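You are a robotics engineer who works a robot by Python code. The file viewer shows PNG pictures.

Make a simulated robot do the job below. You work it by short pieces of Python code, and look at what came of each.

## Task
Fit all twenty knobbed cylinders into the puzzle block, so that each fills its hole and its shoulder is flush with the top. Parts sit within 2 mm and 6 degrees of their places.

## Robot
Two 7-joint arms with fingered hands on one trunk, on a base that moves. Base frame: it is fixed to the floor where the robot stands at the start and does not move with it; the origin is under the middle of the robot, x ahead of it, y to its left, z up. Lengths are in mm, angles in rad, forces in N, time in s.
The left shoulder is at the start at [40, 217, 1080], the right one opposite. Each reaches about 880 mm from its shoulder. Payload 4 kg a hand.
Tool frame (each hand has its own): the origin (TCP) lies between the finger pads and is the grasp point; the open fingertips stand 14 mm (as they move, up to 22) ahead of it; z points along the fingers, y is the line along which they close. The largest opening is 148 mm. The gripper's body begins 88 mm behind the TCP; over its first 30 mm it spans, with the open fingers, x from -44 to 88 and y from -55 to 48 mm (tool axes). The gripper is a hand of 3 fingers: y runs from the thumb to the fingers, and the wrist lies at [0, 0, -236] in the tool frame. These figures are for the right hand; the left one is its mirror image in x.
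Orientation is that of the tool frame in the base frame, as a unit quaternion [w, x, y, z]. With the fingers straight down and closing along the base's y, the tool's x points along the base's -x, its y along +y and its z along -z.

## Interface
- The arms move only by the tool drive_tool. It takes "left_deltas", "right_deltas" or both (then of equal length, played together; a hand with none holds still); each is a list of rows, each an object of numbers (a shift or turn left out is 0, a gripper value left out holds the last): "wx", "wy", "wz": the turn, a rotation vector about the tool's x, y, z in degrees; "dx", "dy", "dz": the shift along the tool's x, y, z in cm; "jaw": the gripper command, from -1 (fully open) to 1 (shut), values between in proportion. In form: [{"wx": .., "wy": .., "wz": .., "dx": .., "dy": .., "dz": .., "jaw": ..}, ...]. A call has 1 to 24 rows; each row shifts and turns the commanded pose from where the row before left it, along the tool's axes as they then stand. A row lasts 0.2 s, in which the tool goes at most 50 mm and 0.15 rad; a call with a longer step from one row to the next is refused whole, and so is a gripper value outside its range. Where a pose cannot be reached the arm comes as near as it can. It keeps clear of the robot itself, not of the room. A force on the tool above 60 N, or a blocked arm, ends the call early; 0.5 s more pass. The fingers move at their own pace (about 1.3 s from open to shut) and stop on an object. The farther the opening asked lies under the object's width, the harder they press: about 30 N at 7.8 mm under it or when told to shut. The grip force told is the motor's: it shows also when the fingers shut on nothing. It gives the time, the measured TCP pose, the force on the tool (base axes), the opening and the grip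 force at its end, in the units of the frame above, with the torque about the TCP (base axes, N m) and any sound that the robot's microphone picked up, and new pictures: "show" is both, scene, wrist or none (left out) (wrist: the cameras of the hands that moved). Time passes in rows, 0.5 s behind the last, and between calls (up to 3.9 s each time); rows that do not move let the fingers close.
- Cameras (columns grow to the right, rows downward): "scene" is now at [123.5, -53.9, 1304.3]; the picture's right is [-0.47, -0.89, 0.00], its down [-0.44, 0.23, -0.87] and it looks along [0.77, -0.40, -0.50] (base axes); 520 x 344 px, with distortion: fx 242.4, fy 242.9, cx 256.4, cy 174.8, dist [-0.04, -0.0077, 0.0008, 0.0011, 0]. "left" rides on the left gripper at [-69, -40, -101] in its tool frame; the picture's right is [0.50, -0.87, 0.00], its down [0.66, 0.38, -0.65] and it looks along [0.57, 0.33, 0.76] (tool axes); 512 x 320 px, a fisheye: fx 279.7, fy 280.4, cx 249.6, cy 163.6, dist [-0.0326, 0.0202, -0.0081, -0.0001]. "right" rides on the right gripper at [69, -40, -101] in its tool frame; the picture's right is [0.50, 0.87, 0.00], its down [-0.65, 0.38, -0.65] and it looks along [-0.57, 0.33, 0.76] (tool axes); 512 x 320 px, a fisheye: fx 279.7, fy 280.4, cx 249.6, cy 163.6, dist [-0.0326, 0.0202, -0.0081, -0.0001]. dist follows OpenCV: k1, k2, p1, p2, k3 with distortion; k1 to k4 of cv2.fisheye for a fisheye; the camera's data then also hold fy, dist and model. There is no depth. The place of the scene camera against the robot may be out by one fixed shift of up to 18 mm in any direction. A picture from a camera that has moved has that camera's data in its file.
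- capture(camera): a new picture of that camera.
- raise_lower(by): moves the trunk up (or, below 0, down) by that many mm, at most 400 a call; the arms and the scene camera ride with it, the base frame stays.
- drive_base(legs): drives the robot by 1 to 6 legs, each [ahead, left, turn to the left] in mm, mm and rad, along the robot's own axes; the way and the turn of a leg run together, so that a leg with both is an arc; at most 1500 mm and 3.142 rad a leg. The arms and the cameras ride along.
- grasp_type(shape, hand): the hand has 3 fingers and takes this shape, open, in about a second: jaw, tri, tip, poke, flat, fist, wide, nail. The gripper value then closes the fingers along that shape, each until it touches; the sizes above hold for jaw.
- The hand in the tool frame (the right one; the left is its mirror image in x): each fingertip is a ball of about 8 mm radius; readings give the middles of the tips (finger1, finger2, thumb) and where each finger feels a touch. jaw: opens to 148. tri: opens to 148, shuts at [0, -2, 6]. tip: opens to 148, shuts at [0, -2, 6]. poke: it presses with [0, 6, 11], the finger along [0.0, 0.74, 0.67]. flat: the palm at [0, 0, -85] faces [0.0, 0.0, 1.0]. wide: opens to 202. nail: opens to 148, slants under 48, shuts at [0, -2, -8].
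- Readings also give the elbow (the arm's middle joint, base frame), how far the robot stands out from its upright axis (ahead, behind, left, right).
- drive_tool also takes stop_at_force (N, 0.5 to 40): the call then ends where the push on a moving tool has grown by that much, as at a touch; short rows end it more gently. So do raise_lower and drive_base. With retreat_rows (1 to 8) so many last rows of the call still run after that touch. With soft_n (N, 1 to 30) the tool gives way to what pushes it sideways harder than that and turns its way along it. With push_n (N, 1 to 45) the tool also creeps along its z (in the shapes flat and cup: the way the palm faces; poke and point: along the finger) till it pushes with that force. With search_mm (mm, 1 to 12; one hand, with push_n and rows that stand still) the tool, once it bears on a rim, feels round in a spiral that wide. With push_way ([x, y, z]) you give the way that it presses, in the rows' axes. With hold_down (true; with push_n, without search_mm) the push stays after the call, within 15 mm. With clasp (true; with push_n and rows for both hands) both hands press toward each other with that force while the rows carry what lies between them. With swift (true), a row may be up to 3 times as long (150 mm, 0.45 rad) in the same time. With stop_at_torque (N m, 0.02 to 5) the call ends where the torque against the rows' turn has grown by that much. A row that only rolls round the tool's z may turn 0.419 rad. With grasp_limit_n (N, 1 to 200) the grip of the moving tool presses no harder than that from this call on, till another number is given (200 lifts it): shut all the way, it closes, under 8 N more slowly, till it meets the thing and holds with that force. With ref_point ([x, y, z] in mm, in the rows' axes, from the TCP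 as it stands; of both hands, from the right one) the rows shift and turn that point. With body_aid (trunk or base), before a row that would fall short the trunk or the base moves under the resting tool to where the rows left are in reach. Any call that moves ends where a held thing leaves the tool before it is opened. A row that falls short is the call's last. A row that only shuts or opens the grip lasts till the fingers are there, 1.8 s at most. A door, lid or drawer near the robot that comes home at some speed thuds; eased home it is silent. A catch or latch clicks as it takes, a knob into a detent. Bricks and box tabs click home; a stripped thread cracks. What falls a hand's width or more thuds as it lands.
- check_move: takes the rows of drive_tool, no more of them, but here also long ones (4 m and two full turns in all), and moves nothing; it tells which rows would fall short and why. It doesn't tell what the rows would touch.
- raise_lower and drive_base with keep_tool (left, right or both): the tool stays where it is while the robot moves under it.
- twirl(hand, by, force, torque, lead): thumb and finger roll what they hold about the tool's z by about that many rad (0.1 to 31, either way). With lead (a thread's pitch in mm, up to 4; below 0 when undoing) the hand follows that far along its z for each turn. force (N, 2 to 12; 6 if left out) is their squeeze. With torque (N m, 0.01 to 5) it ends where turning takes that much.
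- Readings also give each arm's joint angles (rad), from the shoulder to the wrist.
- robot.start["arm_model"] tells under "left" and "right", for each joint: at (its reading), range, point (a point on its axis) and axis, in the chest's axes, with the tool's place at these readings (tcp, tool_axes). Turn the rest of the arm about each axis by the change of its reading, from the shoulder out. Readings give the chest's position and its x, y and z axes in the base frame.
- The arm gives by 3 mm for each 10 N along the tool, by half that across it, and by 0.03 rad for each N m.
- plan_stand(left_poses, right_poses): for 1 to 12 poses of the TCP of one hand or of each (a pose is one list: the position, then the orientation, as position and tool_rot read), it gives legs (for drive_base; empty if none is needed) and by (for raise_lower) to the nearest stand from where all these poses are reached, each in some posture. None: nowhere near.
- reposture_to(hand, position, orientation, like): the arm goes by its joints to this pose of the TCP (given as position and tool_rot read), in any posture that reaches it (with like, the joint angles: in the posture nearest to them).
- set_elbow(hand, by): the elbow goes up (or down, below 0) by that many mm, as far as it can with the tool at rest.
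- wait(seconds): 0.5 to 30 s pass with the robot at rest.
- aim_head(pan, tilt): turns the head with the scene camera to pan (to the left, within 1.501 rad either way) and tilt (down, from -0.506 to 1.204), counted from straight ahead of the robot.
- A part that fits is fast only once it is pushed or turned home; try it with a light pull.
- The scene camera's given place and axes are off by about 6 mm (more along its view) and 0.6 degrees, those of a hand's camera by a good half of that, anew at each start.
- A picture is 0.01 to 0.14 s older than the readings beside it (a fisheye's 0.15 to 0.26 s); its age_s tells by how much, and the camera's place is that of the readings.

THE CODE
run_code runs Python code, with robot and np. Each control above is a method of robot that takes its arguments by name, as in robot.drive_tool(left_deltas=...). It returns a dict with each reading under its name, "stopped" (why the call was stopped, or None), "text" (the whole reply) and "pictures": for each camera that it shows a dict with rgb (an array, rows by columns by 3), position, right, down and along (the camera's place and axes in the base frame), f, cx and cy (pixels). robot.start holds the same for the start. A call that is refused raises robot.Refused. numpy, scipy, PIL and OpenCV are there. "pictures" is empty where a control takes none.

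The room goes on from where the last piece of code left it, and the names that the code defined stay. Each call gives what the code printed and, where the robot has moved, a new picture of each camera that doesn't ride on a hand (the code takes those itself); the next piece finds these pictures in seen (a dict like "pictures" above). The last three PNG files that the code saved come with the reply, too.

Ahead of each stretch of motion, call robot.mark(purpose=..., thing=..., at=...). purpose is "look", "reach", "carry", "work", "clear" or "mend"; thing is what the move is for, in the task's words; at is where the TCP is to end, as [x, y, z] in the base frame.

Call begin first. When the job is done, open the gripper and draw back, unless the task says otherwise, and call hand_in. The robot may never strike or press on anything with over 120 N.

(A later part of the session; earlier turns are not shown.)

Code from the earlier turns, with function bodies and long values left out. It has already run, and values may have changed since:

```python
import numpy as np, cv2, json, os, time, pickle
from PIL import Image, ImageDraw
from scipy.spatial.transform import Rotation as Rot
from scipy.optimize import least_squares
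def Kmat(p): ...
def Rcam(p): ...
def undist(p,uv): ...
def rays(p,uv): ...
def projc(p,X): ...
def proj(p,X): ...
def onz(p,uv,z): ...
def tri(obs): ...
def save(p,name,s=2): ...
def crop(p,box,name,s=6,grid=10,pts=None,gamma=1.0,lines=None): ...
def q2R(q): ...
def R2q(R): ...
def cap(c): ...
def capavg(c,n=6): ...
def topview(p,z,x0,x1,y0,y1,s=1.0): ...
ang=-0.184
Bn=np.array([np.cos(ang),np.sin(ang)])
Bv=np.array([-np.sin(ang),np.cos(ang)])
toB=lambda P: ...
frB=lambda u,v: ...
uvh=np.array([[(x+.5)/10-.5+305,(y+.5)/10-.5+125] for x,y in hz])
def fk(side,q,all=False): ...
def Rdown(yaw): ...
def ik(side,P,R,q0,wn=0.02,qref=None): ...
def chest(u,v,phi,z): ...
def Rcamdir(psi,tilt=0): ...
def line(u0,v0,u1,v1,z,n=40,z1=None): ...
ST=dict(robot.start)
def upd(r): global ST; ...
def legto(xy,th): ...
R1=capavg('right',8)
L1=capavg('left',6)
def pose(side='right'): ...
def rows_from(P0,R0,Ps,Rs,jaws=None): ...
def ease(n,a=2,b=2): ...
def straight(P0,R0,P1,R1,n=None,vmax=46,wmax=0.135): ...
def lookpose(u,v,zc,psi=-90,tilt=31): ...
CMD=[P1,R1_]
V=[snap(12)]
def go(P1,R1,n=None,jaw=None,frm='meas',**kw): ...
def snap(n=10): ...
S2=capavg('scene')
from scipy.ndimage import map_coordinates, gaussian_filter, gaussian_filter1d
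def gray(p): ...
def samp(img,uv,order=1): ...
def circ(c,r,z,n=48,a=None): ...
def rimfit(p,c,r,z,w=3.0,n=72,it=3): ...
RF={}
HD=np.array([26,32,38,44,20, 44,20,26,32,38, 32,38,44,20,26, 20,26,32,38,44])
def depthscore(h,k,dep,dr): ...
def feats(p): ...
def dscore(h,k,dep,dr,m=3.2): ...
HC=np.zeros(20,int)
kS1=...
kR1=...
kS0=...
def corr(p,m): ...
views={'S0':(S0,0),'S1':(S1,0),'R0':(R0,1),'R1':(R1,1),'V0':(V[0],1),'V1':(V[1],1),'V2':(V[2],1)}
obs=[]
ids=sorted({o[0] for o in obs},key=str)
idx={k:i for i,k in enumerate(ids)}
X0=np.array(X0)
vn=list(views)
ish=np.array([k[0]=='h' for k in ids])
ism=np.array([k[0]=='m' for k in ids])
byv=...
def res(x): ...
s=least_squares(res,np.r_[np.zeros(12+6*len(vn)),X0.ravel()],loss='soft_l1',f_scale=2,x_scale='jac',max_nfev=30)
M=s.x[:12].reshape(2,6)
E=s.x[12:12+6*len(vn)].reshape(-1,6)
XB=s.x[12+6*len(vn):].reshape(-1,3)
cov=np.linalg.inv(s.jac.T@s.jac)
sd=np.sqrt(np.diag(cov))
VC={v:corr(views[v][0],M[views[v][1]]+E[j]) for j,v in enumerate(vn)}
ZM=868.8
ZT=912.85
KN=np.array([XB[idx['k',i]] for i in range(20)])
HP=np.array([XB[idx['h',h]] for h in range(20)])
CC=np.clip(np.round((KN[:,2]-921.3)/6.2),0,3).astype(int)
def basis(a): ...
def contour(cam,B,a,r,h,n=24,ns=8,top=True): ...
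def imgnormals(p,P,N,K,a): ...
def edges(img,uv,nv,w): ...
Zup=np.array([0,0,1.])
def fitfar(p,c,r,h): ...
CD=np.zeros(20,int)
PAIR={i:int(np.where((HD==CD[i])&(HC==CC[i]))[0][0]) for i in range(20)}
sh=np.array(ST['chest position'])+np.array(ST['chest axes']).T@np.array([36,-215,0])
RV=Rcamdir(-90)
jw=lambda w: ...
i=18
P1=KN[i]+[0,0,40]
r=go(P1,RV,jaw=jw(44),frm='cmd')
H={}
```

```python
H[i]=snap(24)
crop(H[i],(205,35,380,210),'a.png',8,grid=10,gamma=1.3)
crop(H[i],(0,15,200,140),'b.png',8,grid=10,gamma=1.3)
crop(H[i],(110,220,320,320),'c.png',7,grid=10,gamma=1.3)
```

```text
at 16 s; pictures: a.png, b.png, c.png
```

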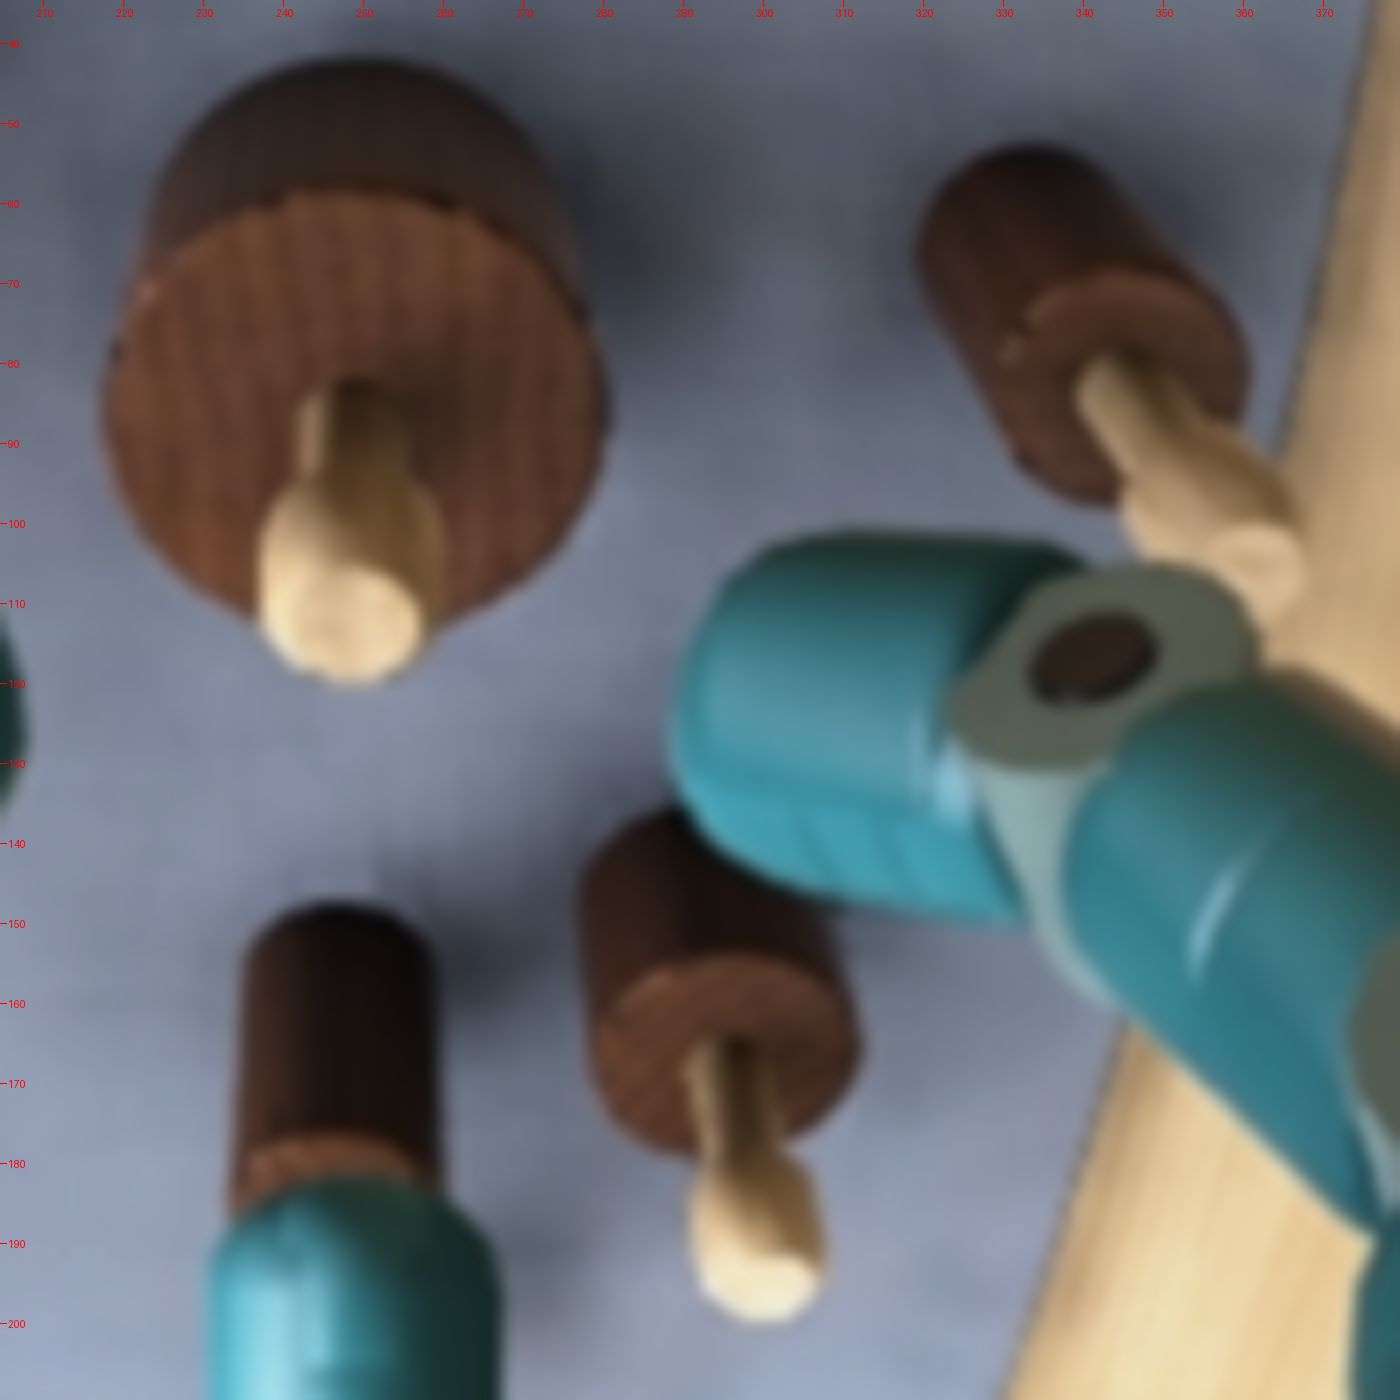

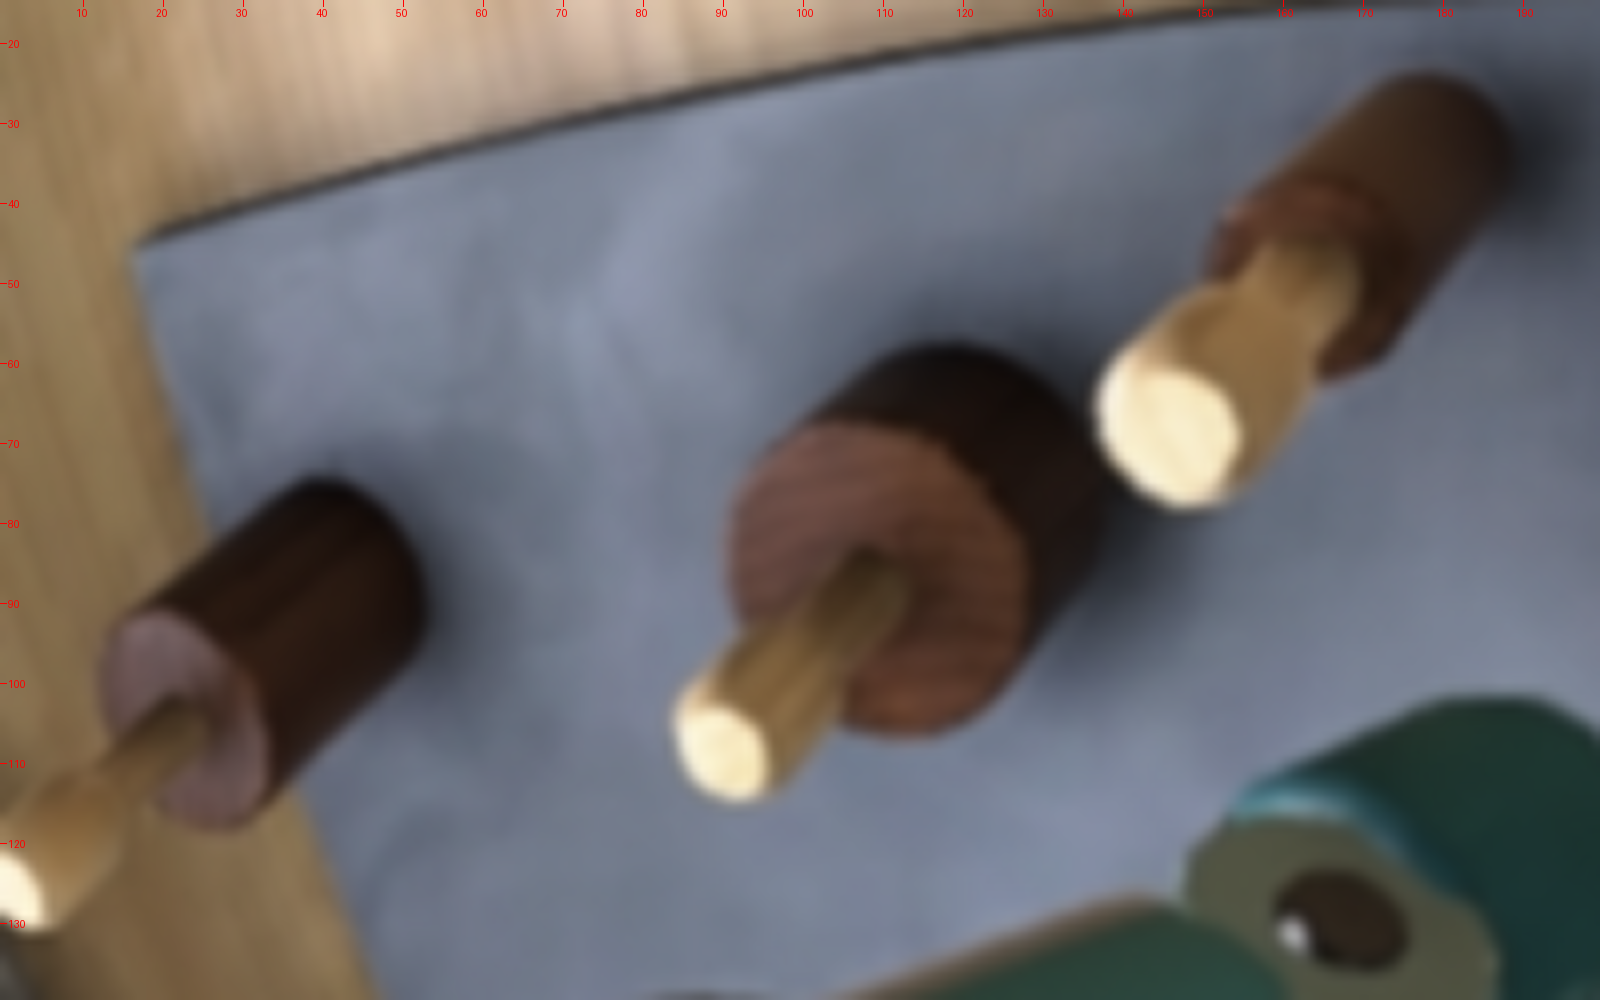

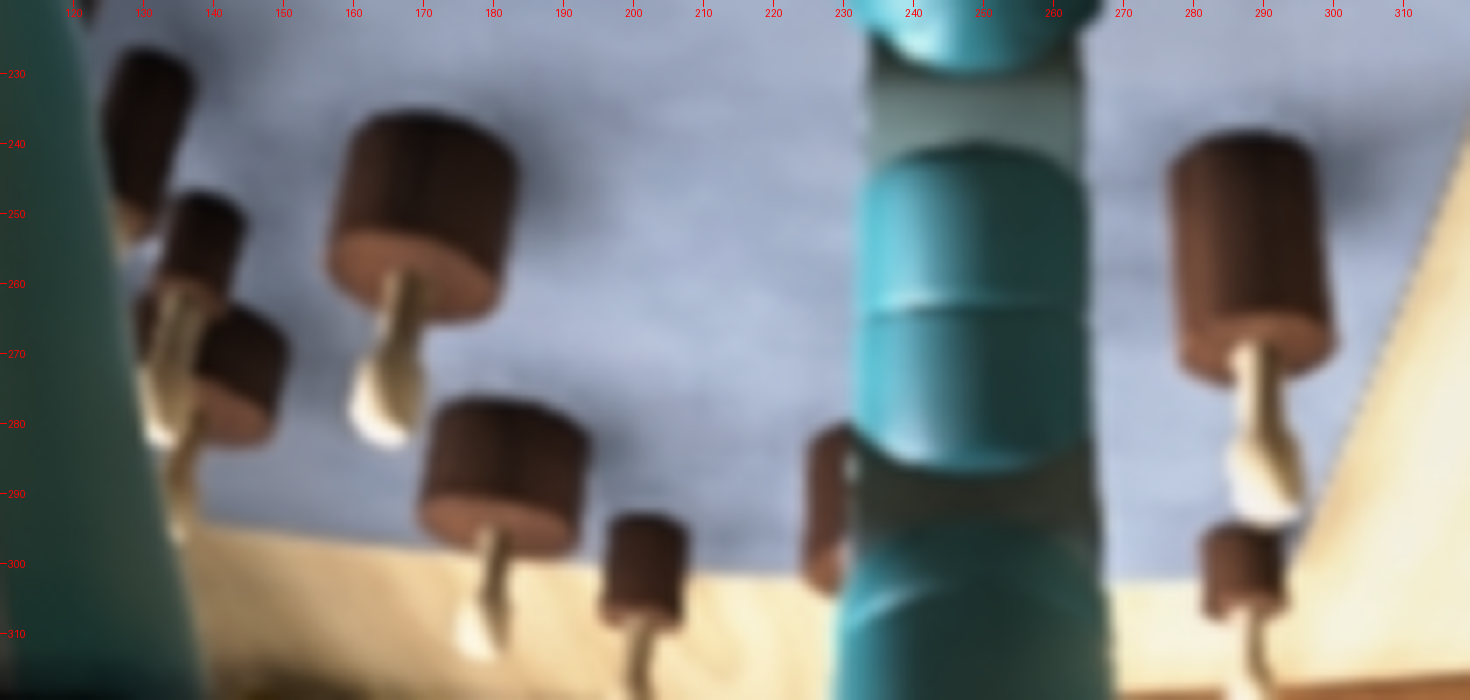

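```python
MR=M[1].copy()
pH=corr(H[18],MR)
def fitbody(p,B,r,h,a=Zup,free='xyrh',ws=(3,1.5,1),mask=None,parts=(0,1,2,3),bias=0):
    f=p['f32']; lg=np.log(np.stack([gaussian_filter(f[...,i],.5) for i in range(3)],-1)+10)
    blue=gaussian_filter(f[...,2]-.35*f[...,0],.5); red=lg[...,0]
    x=np.r_[B,r,h]; fi=[ 'xyzrh'.index(c) for c in free]
    for w in ws:
        P,N,K=contour(p['position'],x[:3],a,x[3],x[4]); uv,nv=imgnormals(p,P,N,K,a)
        o,st=edges(blue,uv,nv,w); o3,st3=edges(red*40,uv,nv,w); o=np.where(K==3,o3,o); st=np.where(K==3,st3,st)
        wt=np.sqrt(np.clip(st/8,0,1))*np.isin(K,parts); E=uv+nv*o[:,None]
        def ff(y):
            z=x.copy(); z[fi]=y; return ((proj(p,contour(p['position'],z[:3],a,z[3],z[4])[0])-E)*nv).sum(1)*wt
        s=least_squares(ff,x[fi],loss='cauchy',f_scale=.25); x[fi]=s.x
    return x,np.median(abs(s.fun[wt>.3])),E[wt>.3]
pts=[];Ls=[]
for j in [18,19,14,13,12,17,7,6]:
    x,e,E_=fitbody(pH,np.r_[KN[j,:2],ZM],CD[j]/2-1.6,22+6*CC[j]); print(j,CD[j],22+6*CC[j],x[:2]-KN[j,:2],'d',round(2*x[3],2),'h',round(x[4],2),round(e,2)); pts+=list(E_)
crop(pH,(0,15,380,290),'a.png',4,pts=pts)
# knob tops
tops={18:((248.2,113),(630,301)),14:((145.5,69.3),(529,269)),13:((89.5,108.3),(461,311)),17:((299.7,196),(714,398))}
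for j,(a,b) in tops.items():
    print(j,tri([(pH,a),(VC['R1'],(np.array(b)+.5)/3-.5)]))
    d=rays(pH,a)[0]; x,e,_=fitbody(pH,np.r_[KN[j,:2],ZM],CD[j]/2-1.6,22+6*CC[j]); t=((x[:2]-pH['position'][:2])@d[:2])/(d[:2]@d[:2]); print('  top over body axis',pH['position']+t*d, 'above shoulder',(pH['position']+t*d)[2]-ZM-x[4])
```

```text
18 44 40 [-0.16 -1.  ] d 42.31 h 41.56 0.14
19 26 34 [-1.5  -0.72] d 24.16 h 34.61 0.11
14 20 40 [ 0.2  -2.21] d 17.56 h 42.06 0.09
13 38 22 [ 1.68 -1.06] d 36.14 h 22.49 0.11
12 32 34 [ 2.29 -2.02] d 29.62 h 35.25 0.1
17 32 28 [-0.62  1.19] d 30.38 h 27.92 0.14
7 38 28 [2.43 3.83] d 35.72 h 28.79 0.11
6 32 40 [0.3  5.99] d 29.68 h 41.21 0.1
18 (array([ 765.98, -450.31,  938.48]), [array([-0.21,  0.61]), array([ 0.05, -0.21])])
  top over body axis [ 765.1  -454.13  944.46] above shoulder 34.09884927497112
14 (array([ 804.59, -499.68,  966.72]), [array([-0.74,  1.08]), array([ 0.19, -0.31])])
  top over body axis [ 814.02 -493.99  945.52] above shoulder 34.6608278870509
13 (array([ 872.92, -474.71,  931.42]), [array([0.21, 1.2 ]), array([-0.1 , -0.44])])
  top over body axis [ 877.19 -473.47  925.78] above shoulder 34.48381558727294
17 (array([ 740.12, -364.91,  931.92]), [array([ 0.02, -0.02]), array([-0.01,  0.01])])
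  top over body axis [ 740.13 -364.86  931.89] above shoulder 35.1639174645493
at 16 s; pictures: a.png
```

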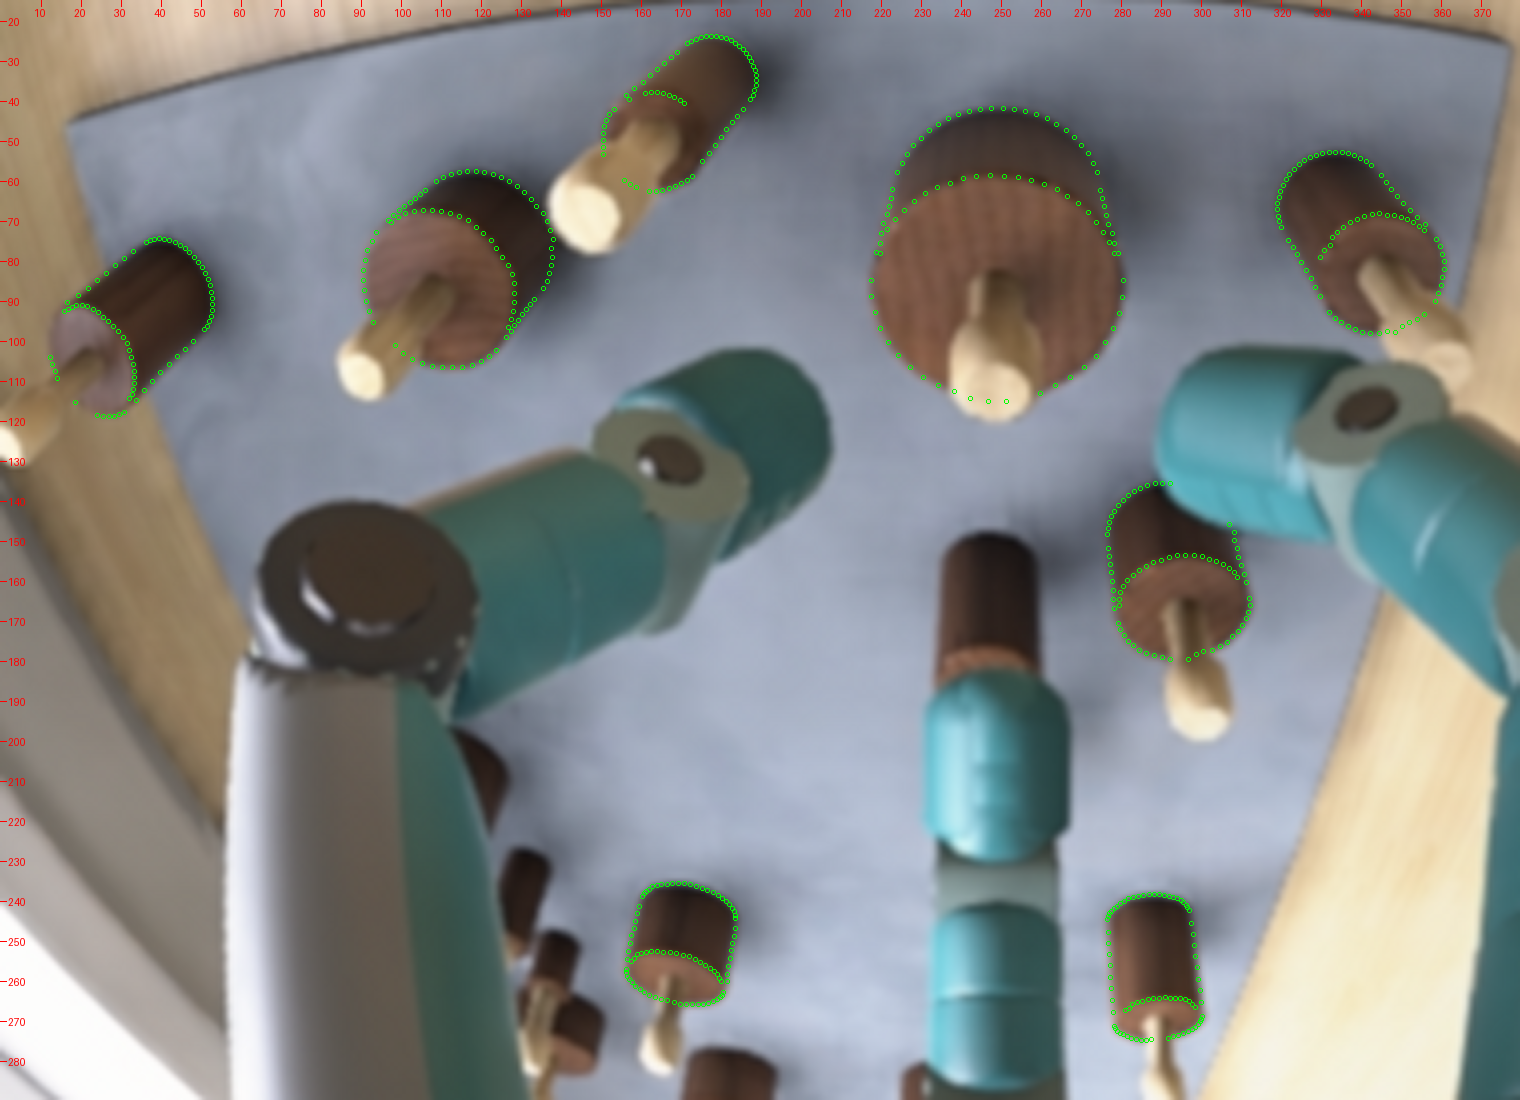

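```python
def planeview(p,O,ex,ey,wx,wy,s=10):
    xs=np.arange(wx[0],wx[1],1/s); ys=np.arange(wy[1],wy[0],-1/s); X,Y=np.meshgrid(xs,ys)
    uv=proj(p,O+X[...,None]*ex+Y[...,None]*ey).astype(np.float32).reshape(*X.shape,2)
    im=np.clip(cv2.remap(p['f32'],uv[...,0],uv[...,1],cv2.INTER_CUBIC),0,255).astype(np.uint8).copy()
    for y in range(int(np.ceil(wy[0]/5))*5,int(wy[1]),5):
        r=int((wy[1]-y)*s); cv2.line(im,(0,r),(12 if y%10 else 25,r),(255,0,0))
    for x in range(int(np.ceil(wx[0]/5))*5,int(wx[1]),5):
        c=int((x-wx[0])*s); cv2.line(im,(c,0),(c,12 if x%10 else 25),(255,0,0))
    return im
row1=[];row2=[]
for j in [18,14,13,17,7,6]:
    x,e,_=fitbody(pH,np.r_[KN[j,:2],ZM],CD[j]/2-1,22+6.3*CC[j]); O=x[:3]+[0,0,x[4]]
    d=O-pH['position']; d[2]=0; d/=np.linalg.norm(d); ex=np.cross(d,Zup)
    row1.append(planeview(pH,O,ex,Zup,(-13,13),(-10,50)))
    row2.append(planeview(pH,O+[0,0,34.5],ex,d,(-13,13),(-18,12)))
Image.fromarray(np.vstack([np.hstack(row1),np.hstack(row2)])).save('a.png')
pL=L1
crop(L1,(420,0,512,60),'b.png',12)
```

```text
at 16 s; pictures: a.png, b.png
```

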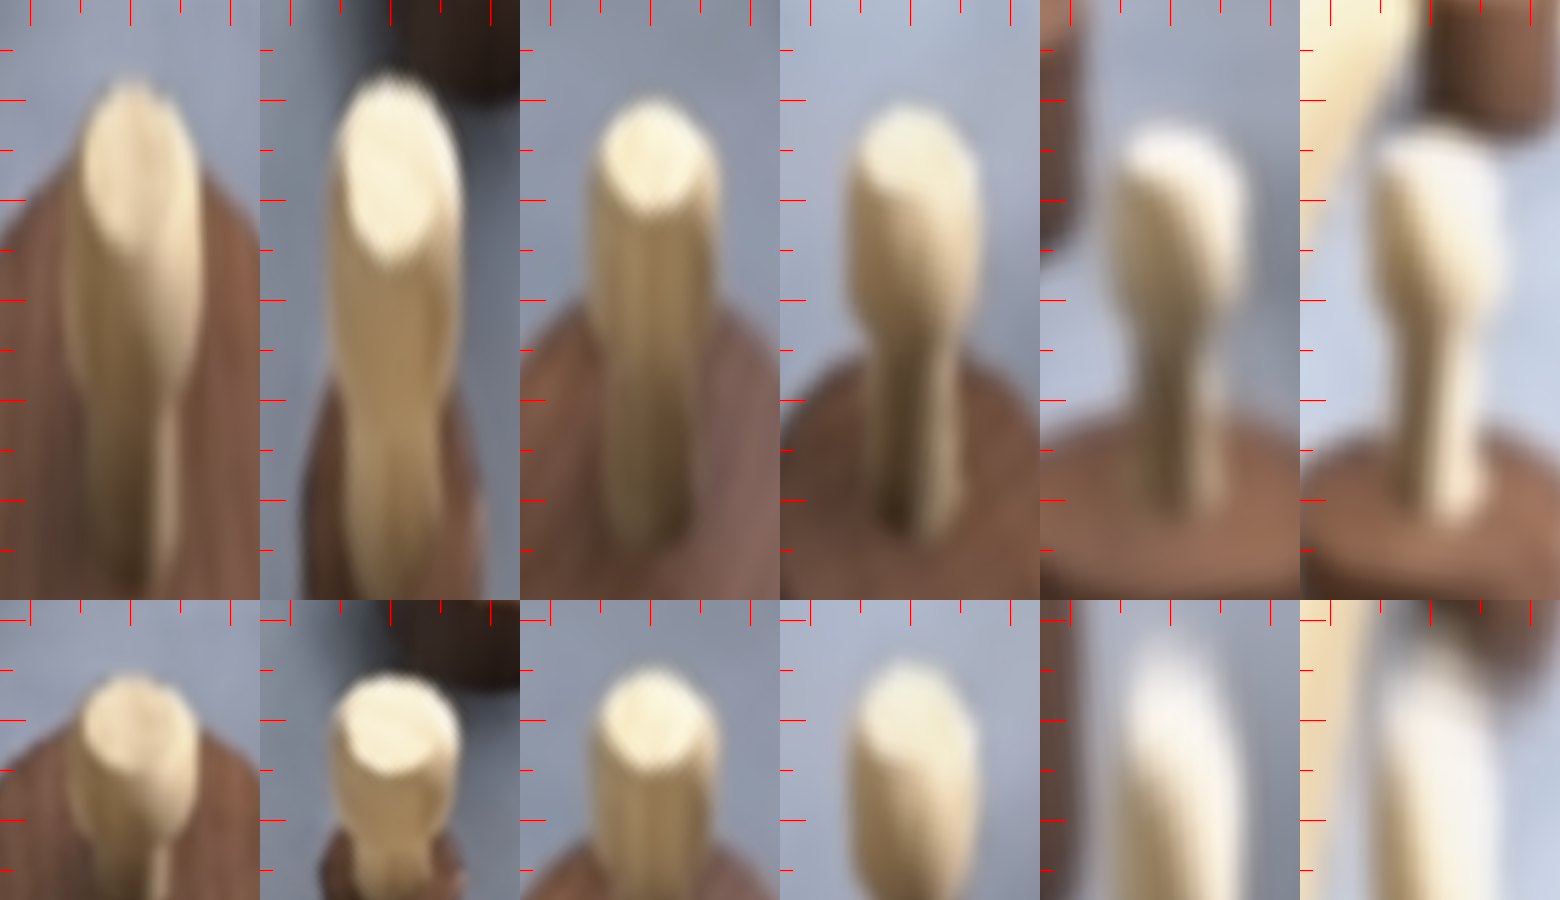

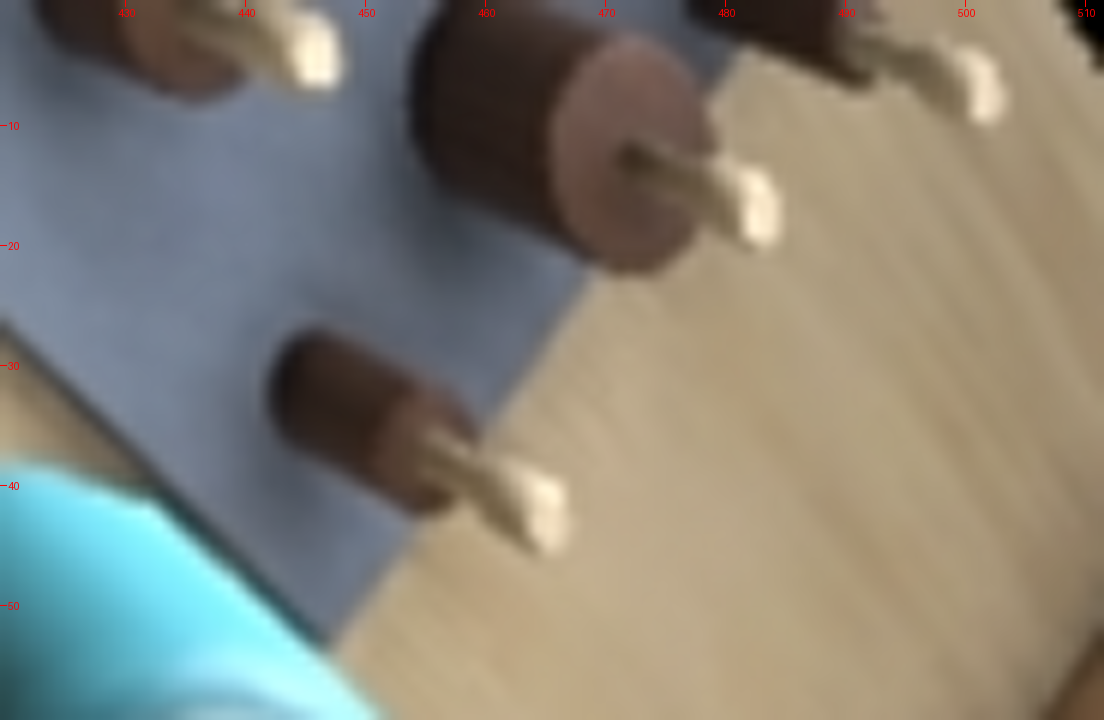

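```python
def rel(ds,jaws=None,**kw):
    """rows as base-frame shifts, tool orientation kept"""
    R=CMD[1]; Ps=CMD[0]+np.cumsum(np.array(ds,float),0)
    rows=rows_from(CMD[0],R,Ps,[R]*len(Ps),jaws)
    Pb=pose()[0]
    r=upd(robot.drive_tool(right_deltas=rows,**kw)); CMD[0]=Ps[-1]
    P,_=pose(); print('t',r['t'],'stop',r['stopped'],'P',P,'moved',P-Pb,'asked',np.sum(ds,0),'F',r['right_ft_force'],'w',r['right_width'],'g',r['right_gripper_force'])
    return r
BV=np.r_[Bv,0]; BU=np.r_[Bn,0]
lat=1.2*BV
r=rel([lat*.6+[0,0,-14],lat*.4+[0,0,-15],[0,0,-9.5],[0,0,0]],[jw(30)]*3+[1],grasp_limit_n=10)
print(r['text'])
G={18:snap(12)}
crop(G[18],(130,30,370,230),'a.png',6)
```

```text
t 18.5 stop None P [ 764.5 -454.5  942.6] moved [  1.1   0.6 -39.2] asked [  0.22   1.18 -38.5 ] F [0.7, -0.1, -0.2] w 11.3 g 7.0
t: 18.5
left_position: [309.6, 163.2, 1120.6]
left_tool_rot: [-0.001, -0.381, 0.925, 0.0]
left_ft_force: [0.5, 0.4, 0.5]
left_torque: [0.03, -0.03, 0.03]
left_width: 148.1
left_gripper_force: 0.0
left_shape: jaw
left_fingertips: [[-70.5, 40.9, 6.8], [70.9, 41.2, 5.6], [-0.9, -81.9, 6.8]]
left_joint angles: [2.192, 0.965, -1.799, 2.0, -1.847, 2.086, -1.26]
left_elbow: [33.6, 195.4, 1314.2]
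right_position: [764.5, -454.5, 942.6]
right_tool_rot: [0.001, -0.418, 0.909, -0.001]
right_ft_force: [0.7, -0.1, -0.2]
right_torque: [0.01, -0.01, 0.04]
right_width: 11.3
right_gripper_force: 7.0
right_shape: jaw
right_fingertips: [[12.8, 7.9, 5.9], [-7.5, 4.8, 4.8], [0.5, -13.3, 5.0]]
right_touch: [[7.8, 3.7, 5.3], [-2.4, 1.8, 5.6], [2.1, -7.0, 4.9]]
right_joint angles: [1.428, -0.058, 1.456, 2.187, 0.88, 2.162, -1.377]
right_elbow: [667.7, -196.7, 1137.4]
right joints allow a turn about the tool's z of: [4.887, -4.189]
trunk travel left (down, up): [-355.0, 151.0]
robot x, y, heading: [225.5, -319.0, 0.781]
stands out: [499.0, 276.0, 572.0, 541.0]
chest position: [225.0, -317.9, 1182.2]
chest axes: [[0.7097, 0.7045, -0.0041], [-0.7045, 0.7097, -0.0004], [0.0026, 0.0032, 1.0]]
head pan, tilt: [-0.483, 0.515]
at 19 s; pictures: scene, a.png
```

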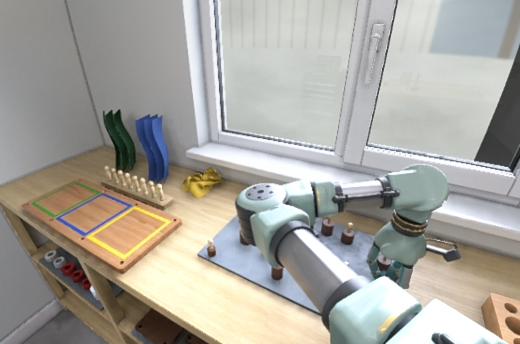

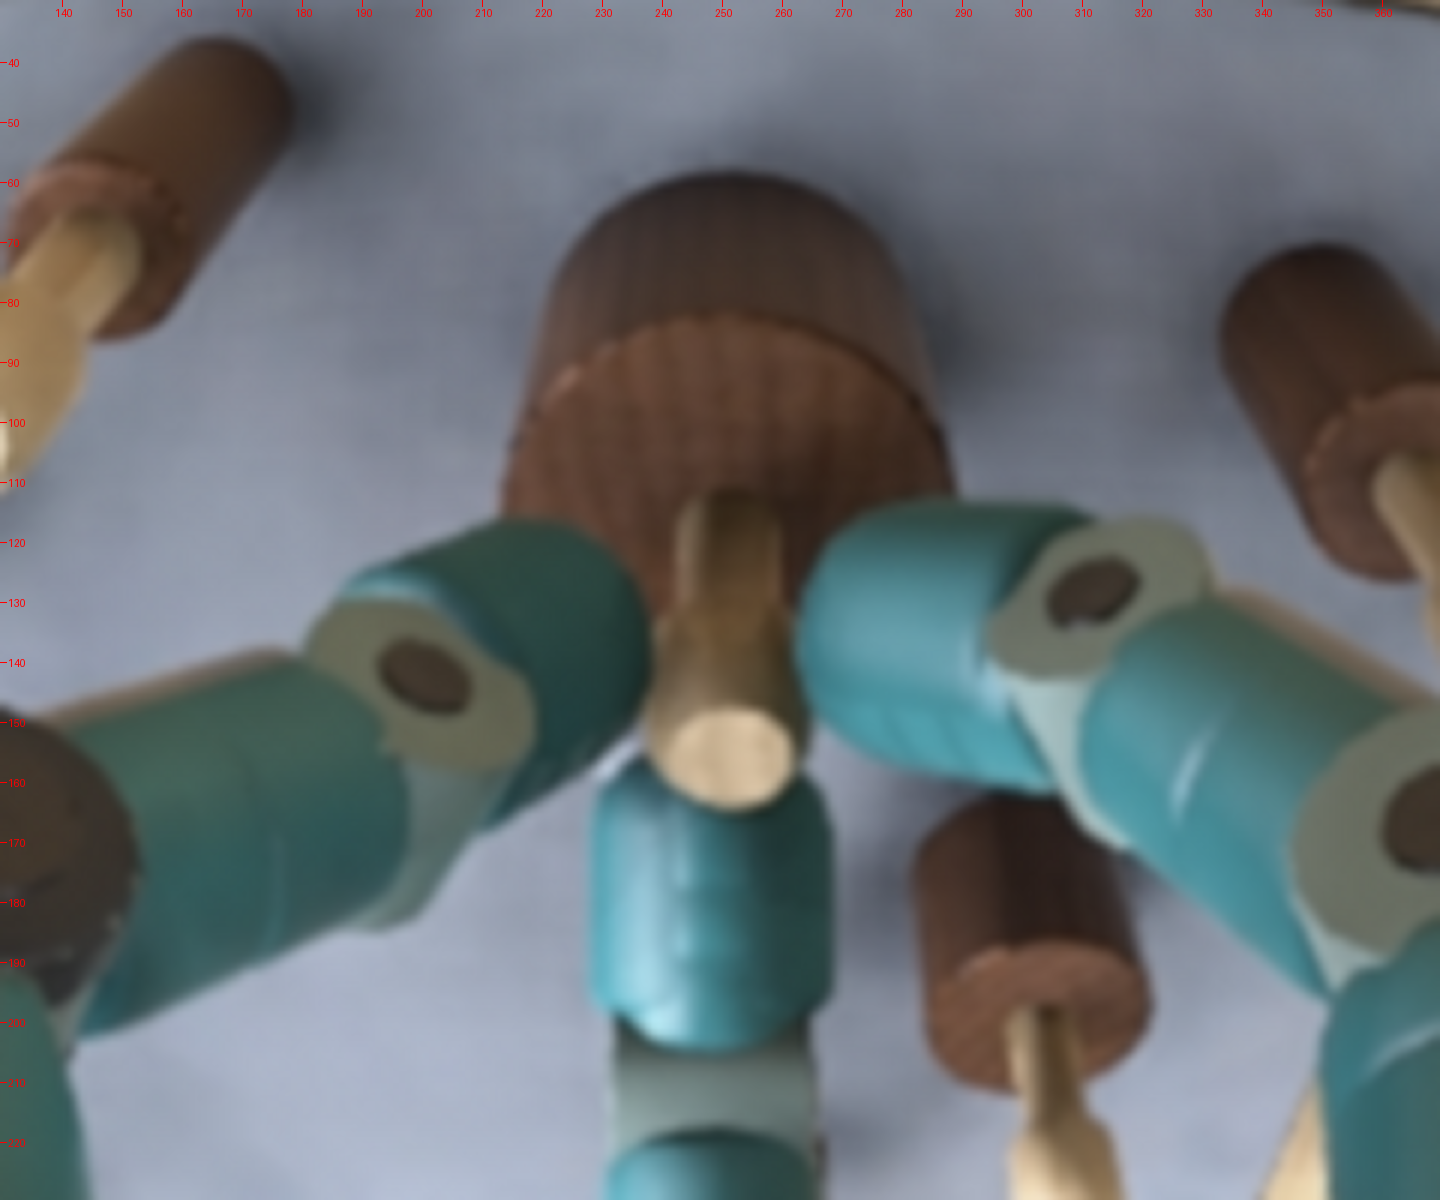

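```python
def knobc(r=None):
    r=r or ST; T=np.array(r['right_fingertips'])[:,:2]
    s=least_squares(lambda x:np.hypot(*(T-x[:2]).T)-x[2],[0,0,13]); return s.x
print(knobc())
def curve(W,cut=45,vmax=45,a0=12,a1=8,acc=13):
    """rounded polyline through waypoints, sampled per row with gentle start and end"""
    W=[np.array(w,float) for w in W]; pts=[W[0]]
    for k in range(1,len(W)-1):
        d0=W[k]-W[k-1]; d1=W[k+1]-W[k]; l0=np.linalg.norm(d0); l1=np.linalg.norm(d1)
        c0=min(cut,l0*(.5 if k>1 else .7)); c1=min(cut*1.5,l1*(.5 if k<len(W)-2 else .7))
        A=W[k]-d0/l0*c0; B=W[k]+d1/l1*c1
        for t in np.linspace(0,1,20): pts.append((1-t)**2*A+2*t*(1-t)*W[k]+t*t*B)
    pts.append(W[-1]); pts=np.array(pts); s=np.r_[0,np.cumsum(np.linalg.norm(np.diff(pts,axis=0),axis=1))]; L=s[-1]
    n=1
    while True:
        st=np.array([min(vmax,a0+acc*k,a1+acc*(n-1-k)) for k in range(n)],float)
        if st.sum()>=L: break
        n+=1
    ss=np.cumsum(st)/st.sum()*L
    return np.array([np.interp(ss,s,pts[:,k]) for k in range(3)]).T
def follow(Ps,R1=None,jaws=None,check=False,**kw):
    P0,R0=CMD; R1=R0 if R1 is None else R1; n=len(Ps)
    rv=Rot.from_matrix(R0.T@R1).as_rotvec(); s=np.clip((np.arange(n)-.5)/max(n-3.5,1),0,1) if n>4 else (np.arange(n)+1)/n
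    Rs=[R0@Rot.from_rotvec(rv*a).as_matrix() for a in s]
    rows=rows_from(P0,R0,Ps,Rs,jaws)
    if check: return robot.check_move(right_deltas=rows)['text']
    r=upd(robot.drive_tool(right_deltas=rows,**kw)); CMD[:]=[np.array(Ps[-1]),R1]
    P,R=pose(); print('t',r['t'],'rows',n,'stop',r['stopped'],'err',P-Ps[-1],np.degrees(Rot.from_matrix(R@R1.T).as_rotvec()),'F',r['right_ft_force'],'w',r['right_width'],'g',r['right_gripper_force'],r.get('sound',''))
    return r
h=PAIR[18]; kc=knobc(); off=RV@np.r_[kc[:2],0]
P0=pose()[0]; CMD[0]=P0.copy(); zg=P0[2]
P1=np.r_[HP[h,:2]-off[:2],zg+ZT-ZM+16]
Ps=curve([P0,P0+[0,0,85],P1+[0,0,22],P1]); print(len(Ps)); print(follow(Ps,check=True))
robot.mark(purpose='carry',thing='knobbed cylinder (widest, tallest)',at=[float(a) for a in P1-[0,0,57]])
r=follow(Ps); print(r['right_fingertips'],r.get('right_touch'),knobc())
A={18:snap(12)}
crop(A[18],(0,0,512,320),'a.png',3,grid=20)
```

```text
[ 3.78 -1.03 12.7 ]
14
every row is in reach
right fingertips at the last pose, as now bent (base frame): [[655.0, -833.0, 997.0], [672.0, -820.0, 998.0], [680.0, -837.0, 998.0]]
t 22.6 rows 14 stop None err [-0.66  0.23 -0.25] [-0.06 -0.15 -0.07] F [0.0, 0.2, -0.2] w 8.8 g 8.4 
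[[12.8, 7.6, 6.2], [-7.0, 4.6, 5.2], [0.2, -10.8, 5.5]] [[8.5, 4.4, 5.1], [-2.2, 2.3, 5.5], [1.8, -6.3, 5.5]] [ 3.78  0.26 11.63]
at 23 s; pictures: scene, a.png
```

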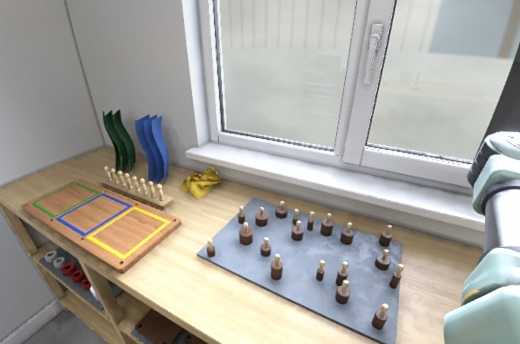

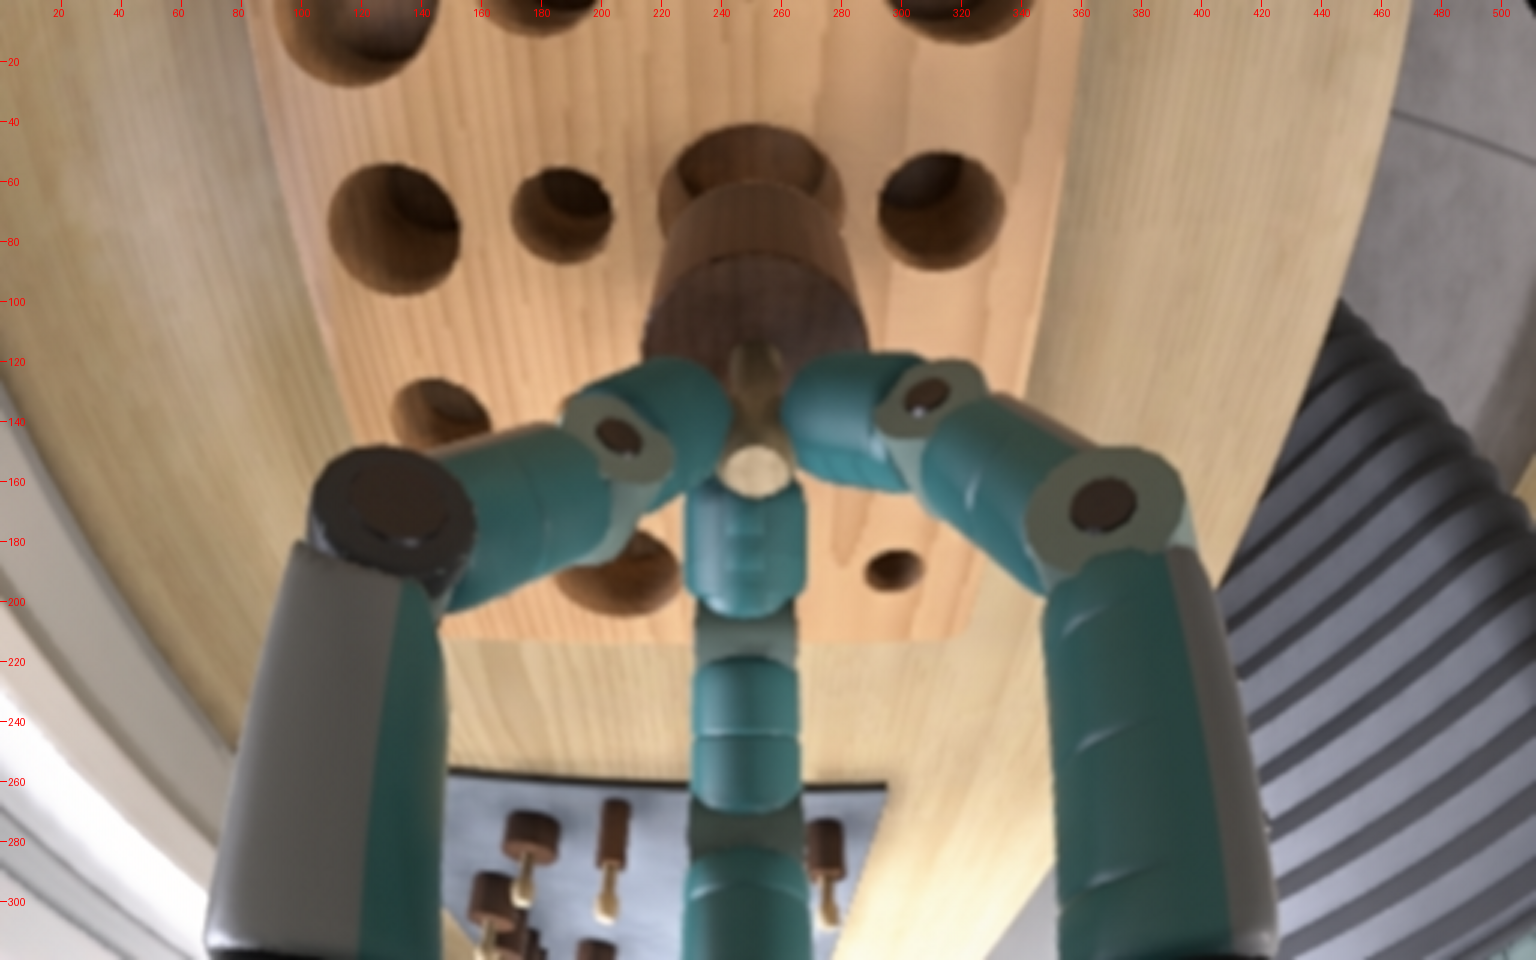

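```python
def prep(p):
    if 'sm' not in p:
        p['sm']=np.stack([gaussian_filter(p['f32'][...,i],.5) for i in range(3)],-1)
        from scipy.ndimage import spline_filter
        s=p['sm']; p['c_blue']=spline_filter(s[...,2]-.35*s[...,0]); p['c_gray']=spline_filter(s@np.array([.4,.4,.2])); p['c_lred']=spline_filter(40*np.log(s[...,0]+10))
    return p
def edg(cimg,uv,nv,w,absval=False):
    s=np.arange(-w,w+.01,.1); q=uv[:,None]+nv[:,None]*s[None,:,None]
    I=map_coordinates(cimg,[q[...,1],q[...,0]],order=3,mode='nearest',prefilter=False)
    d=gaussian_filter1d(I,3,axis=1,order=1,mode='nearest')*10
    if absval: d=abs(d)
    j=d.argmax(1); return s[j],np.where((j>1)&(j<len(s)-2),d.max(1),0)
def col(p,uv): return np.stack([samp(p['sm'][...,i],uv) for i in range(3)],-1)
inimg=lambda uv:(uv[:,0]>3)&(uv[:,0]<508)&(uv[:,1]>3)&(uv[:,1]<316)
isbrown=lambda c:(c[:,0]>c[:,1]*1.08)&(c[:,0]>c[:,2]*1.1)&(c[:,0]<175)
ismat=lambda c:(c[:,2]>c[:,0]*1.04)&(c[:,2]>c[:,1]*1.03)&(c[:,1]<c[:,0]*1.2)
isblock=lambda c:(c[:,0]>c[:,1]*1.15)&(c[:,1]>c[:,2]*1.08)&(c[:,0]>135)
def cyl_edges(p,B,r,h,w=1.5):
    P,N,K=contour(p['position'],B,Zup,r,h); uv,nv=imgnormals(p,P,N,K,Zup)
    o,st=edg(p['c_blue'],uv,nv,w); E=uv+nv*o[:,None]
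    ok=(st>4)&(K<3)&inimg(E)&isbrown(col(p,E-2.2*nv))&ismat(col(p,E+2.8*nv))
    return ok,E,nv
def hole_edges(p,c,r,w=1.5,n=48):
    P=circ(c,r,c[2],n); N=(P-c)/r; uv,nv=imgnormals(p,P,N,np.zeros(n),Zup)
    o,st=edg(p['c_gray'],uv,nv,w); E=uv+nv*o[:,None]; ci=col(p,E-2.2*nv); co=col(p,E+2.8*nv)
    ok=(st>5)&inimg(E)&(ci[:,0]>ci[:,1]*1.12)&isblock(co)
    return ok,E,nv
# block model from the earlier fit
rc=np.array([[1.5-h//5,2-h%5] for h in range(20)],float)
def holes(b): # x,y,yaw,z,pu,pv
    R=Rot.from_euler('z',b[2]).as_matrix()[:2,:2]; return np.c_[b[:2]+(rc*b[4:6])@R.T,np.full(20,b[3])]
blk=least_squares(lambda b:(holes(b)-HP).ravel(),[690,-840,ang,ZT,46,62]).x; print(blk,abs(holes(blk)-HP).max())
CXY=KN[:,:2].copy(); GEO=dict(ZM=ZM,r0=9.0,h0=22.,dh=6.4,R0=10.0)
crad=lambda i,g=None:(g or GEO)['r0']+(CD[i]-20)/2
cht=lambda i,g=None:(g or GEO)['h0']+(g or GEO)['dh']*CC[i]
hrad=lambda h,g=None:(g or GEO)['R0']+(HD[h]-20)/2
VW=[] # views for the bundle: dict(p, cyl ids, hole ids, E)
def addview(name,p,cyl=(),hol=()): VW.append(dict(name=name,p=prep(p),cyl=list(cyl),hol=list(hol),E=np.zeros(6)))
addview('R1',R1,range(20)); 
for k in range(3): addview('V%d'%k,V[k],(),range(20))
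addview('H18',H[18],range(20)); addview('G18',G[18],[j for j in range(20) if j!=18]); addview('A18',A[18],[13,14,19,11],range(20))
def extract(v,w=2.5):
    p=corr(v['p'],MR+v['E']); v['ce']=[]; v['he']=[]; Hs=holes(blk)
    for i in v['cyl']:
        B=np.r_[CXY[i],GEO['ZM']]
        if not inimg(proj(p,B+[0,0,10]))[0] or (B-p['position'])@p['along']<20: continue
        # local re-centering first
        x=B[:2].copy()
        for ww in (w+1.5,w,1.3):
            ok,E,nv=cyl_edges(p,np.r_[x,B[2]],crad(i),cht(i),ww)
            if ok.sum()<14: break
            x=least_squares(lambda y:((proj(p,contour(p['position'],np.r_[y,B[2]],Zup,crad(i),cht(i))[0])-E)*nv).sum(1)[ok],x,loss='cauchy',f_scale=.5).x
        else: v['ce'].append((i,ok,E,nv))
    for h in v['hol']:
        c=Hs[h].copy()
        if not inimg(proj(p,c))[0]: continue
        for ww in (w+1,w,1.3):
            ok,E,nv=hole_edges(p,c,hrad(h),ww)
            if ok.sum()<16: break
            c[:2]=least_squares(lambda y:((proj(p,circ(y,hrad(h),c[2],48))-E)*nv).sum(1)[ok],c[:2],loss='cauchy',f_scale=.5).x
        else: v['he'].append((h,ok,E,nv))
gk=['ZM','r0','h0','dh','R0']
from scipy.sparse import lil_matrix
def bundle(extra=None,verbose=True):
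    global MR,blk,CXY
    x0=np.r_[MR,blk,[GEO[k] for k in gk],0,0,CXY.ravel(),np.ravel([v['E'] for v in VW])]; CX0=CXY.copy()
    def vres(v,m,b,g,bias,cx,E):
        p=corr({k:v['p'][k] for k in('position','right','down','along','f','fy','cx','cy','dist','model')},m+E); out=[E[:3]/.5,E[3:]/.0012]; Hs=holes(b)
        for i,ok,Ed,nv in v['ce']:
            out.append((((proj(p,contour(p['position'],np.r_[cx[i],g['ZM']],Zup,crad(i,g),cht(i,g))[0][ok])-Ed[ok])*nv[ok]).sum(1)+bias[0])/.5)
        for h,ok,Ed,nv in v['he']:
            out.append((((proj(p,circ(Hs[h],hrad(h,g),b[3],48)[ok])-Ed[ok])*nv[ok]).sum(1)+bias[1])/.5)
        return np.concatenate(out)
    def un(x): return x[:6],x[6:12],dict(zip(gk,x[12:17])),x[17:19],x[19:59].reshape(20,2),x[59:].reshape(-1,6)
    def f(x):
        m,b,g,bias,cx,E=un(x)
        return np.concatenate([vres(v,m,b,g,bias,cx,E[j]) for j,v in enumerate(VW)]+[((cx-CX0)/10).ravel(),m[:3]/2.5,m[3:]/.005,bias/.4]+([extra(m,b,g)] if extra else []))
    m,b,g,bias,cx,E=un(x0); r0=f(x0); Sp=lil_matrix((len(r0),len(x0))); k=0
    for j,v in enumerate(VW):
        Sp[k:k+6,59+6*j:65+6*j]=1; k+=6; k0=k
        for i,ok,_,_ in v['ce']: n=ok.sum(); Sp[k:k+n,19+2*i:21+2*i]=1; k+=n
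        for h,ok,_,_ in v['he']: k+=ok.sum()
        Sp[k0:k,:19]=1; Sp[k0:k,59+6*j:65+6*j]=1
    for i in range(40): Sp[k+i,19+i]=1
    Sp[k+40:,:19]=1
    from scipy.optimize._numdiff import approx_derivative, group_columns
    Sp=Sp.tocsr(); grp=group_columns(Sp); x=x0.copy()
    for it in range(6):
        r=f(x); J=approx_derivative(f,x,method='2-point',abs_step=1e-5,f0=r,sparsity=(Sp,grp)).toarray()
        w=np.ones(len(r)); w[:k]=1/(1+(r[:k]/1.0)**2)
        kk=0
        for v in VW: w[kk:kk+6]=1; kk+=6+sum(e[1].sum() for e in v['ce']+v['he'])
        Hh=J.T@(J*w[:,None])+1e-9*np.eye(len(x)); x=x-np.linalg.solve(Hh,J.T@(w*r))
    m,b,g,bias,cx,E=un(x); MR=m.copy(); blk=b.copy(); GEO.update({k:float(a) for k,a in g.items()}); CXY=cx.copy()
    for j,v in enumerate(VW): v['E']=E[j].copy()
    sd=np.sqrt(np.diag(np.linalg.inv(Hh)))
    if verbose:
        print('med px',np.median(abs(r[:k]))*.5,'M',m[:3],np.degrees(m[3:]),'sd',sd[:3],np.degrees(sd[3:6])); print('blk',b,sd[6:12]); print({k:round(a,2) for k,a in GEO.items()},sd[12:17],'bias',bias)
        for v in VW: print(v['name'],len(v['ce']),len(v['he']),v['E'][:3],np.degrees(v['E'][3:]))
t0=time.time()
for it in range(2):
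    for v in VW: extract(v)
    bundle(verbose=it==1)
print(time.time()-t0); print(CXY-KN[:,:2])
```

```text
[ 691.4  -837.47   -0.18  912.85   46.16   62.03] 0.46023321142615714
med px 0.1252394201008777 M [-0.95 -2.43  2.36] [ 0.18 -0.01  0.16] sd [1.68 0.86 0.91] [0.04 0.05 0.07]
blk [ 690.99 -840.15   -0.18  911.15   46.     61.8 ] [1.67 0.88 0.   0.94 0.1  0.13]
{'ZM': 870.9, 'r0': 8.9, 'h0': 22.58, 'dh': 6.08, 'R0': 9.87} [1.17 0.04 0.14 0.06 0.09] bias [-0.38  0.09]
R1 20 0 [-0.51 -0.45  0.09] [ 0.07 -0.02 -0.  ]
V0 0 10 [ 0.9  -0.   -0.61] [ 0.06 -0.02 -0.01]
V1 0 16 [-0.62 -0.39 -0.03] [ 0.01  0.04 -0.03]
V2 0 16 [0.58 0.23 0.39] [-0.06  0.04  0.03]
H18 17 0 [0.73 1.05 0.2 ] [ 0.03 -0.05  0.03]
G18 9 0 [-0.48  0.27 -0.63] [-0.09  0.03 -0.06]
A18 4 7 [-0.64 -0.81  0.69] [-0.02 -0.03  0.04]
6.54710054397583
[[ 0.59 -4.13]
 [ 0.1  -4.05]
 [-2.02 -5.52]
 [-2.28 -5.29]
 [-3.03 -4.38]
 [-0.34 -3.92]
 [ 0.11 -4.01]
 [-1.96 -4.44]
 [-1.03 -4.  ]
 [-1.45 -4.12]
 [-2.11 -3.83]
 [-3.97 -3.06]
 [-2.53 -3.2 ]
 [-1.36 -2.75]
 [-1.33 -3.28]
 [-0.07 -3.85]
 [-0.38 -3.94]
 [-0.45 -3.96]
 [-0.72 -3.15]
 [-0.09 -3.33]]
at 23 s; pictures: none, as the robot has not moved
```

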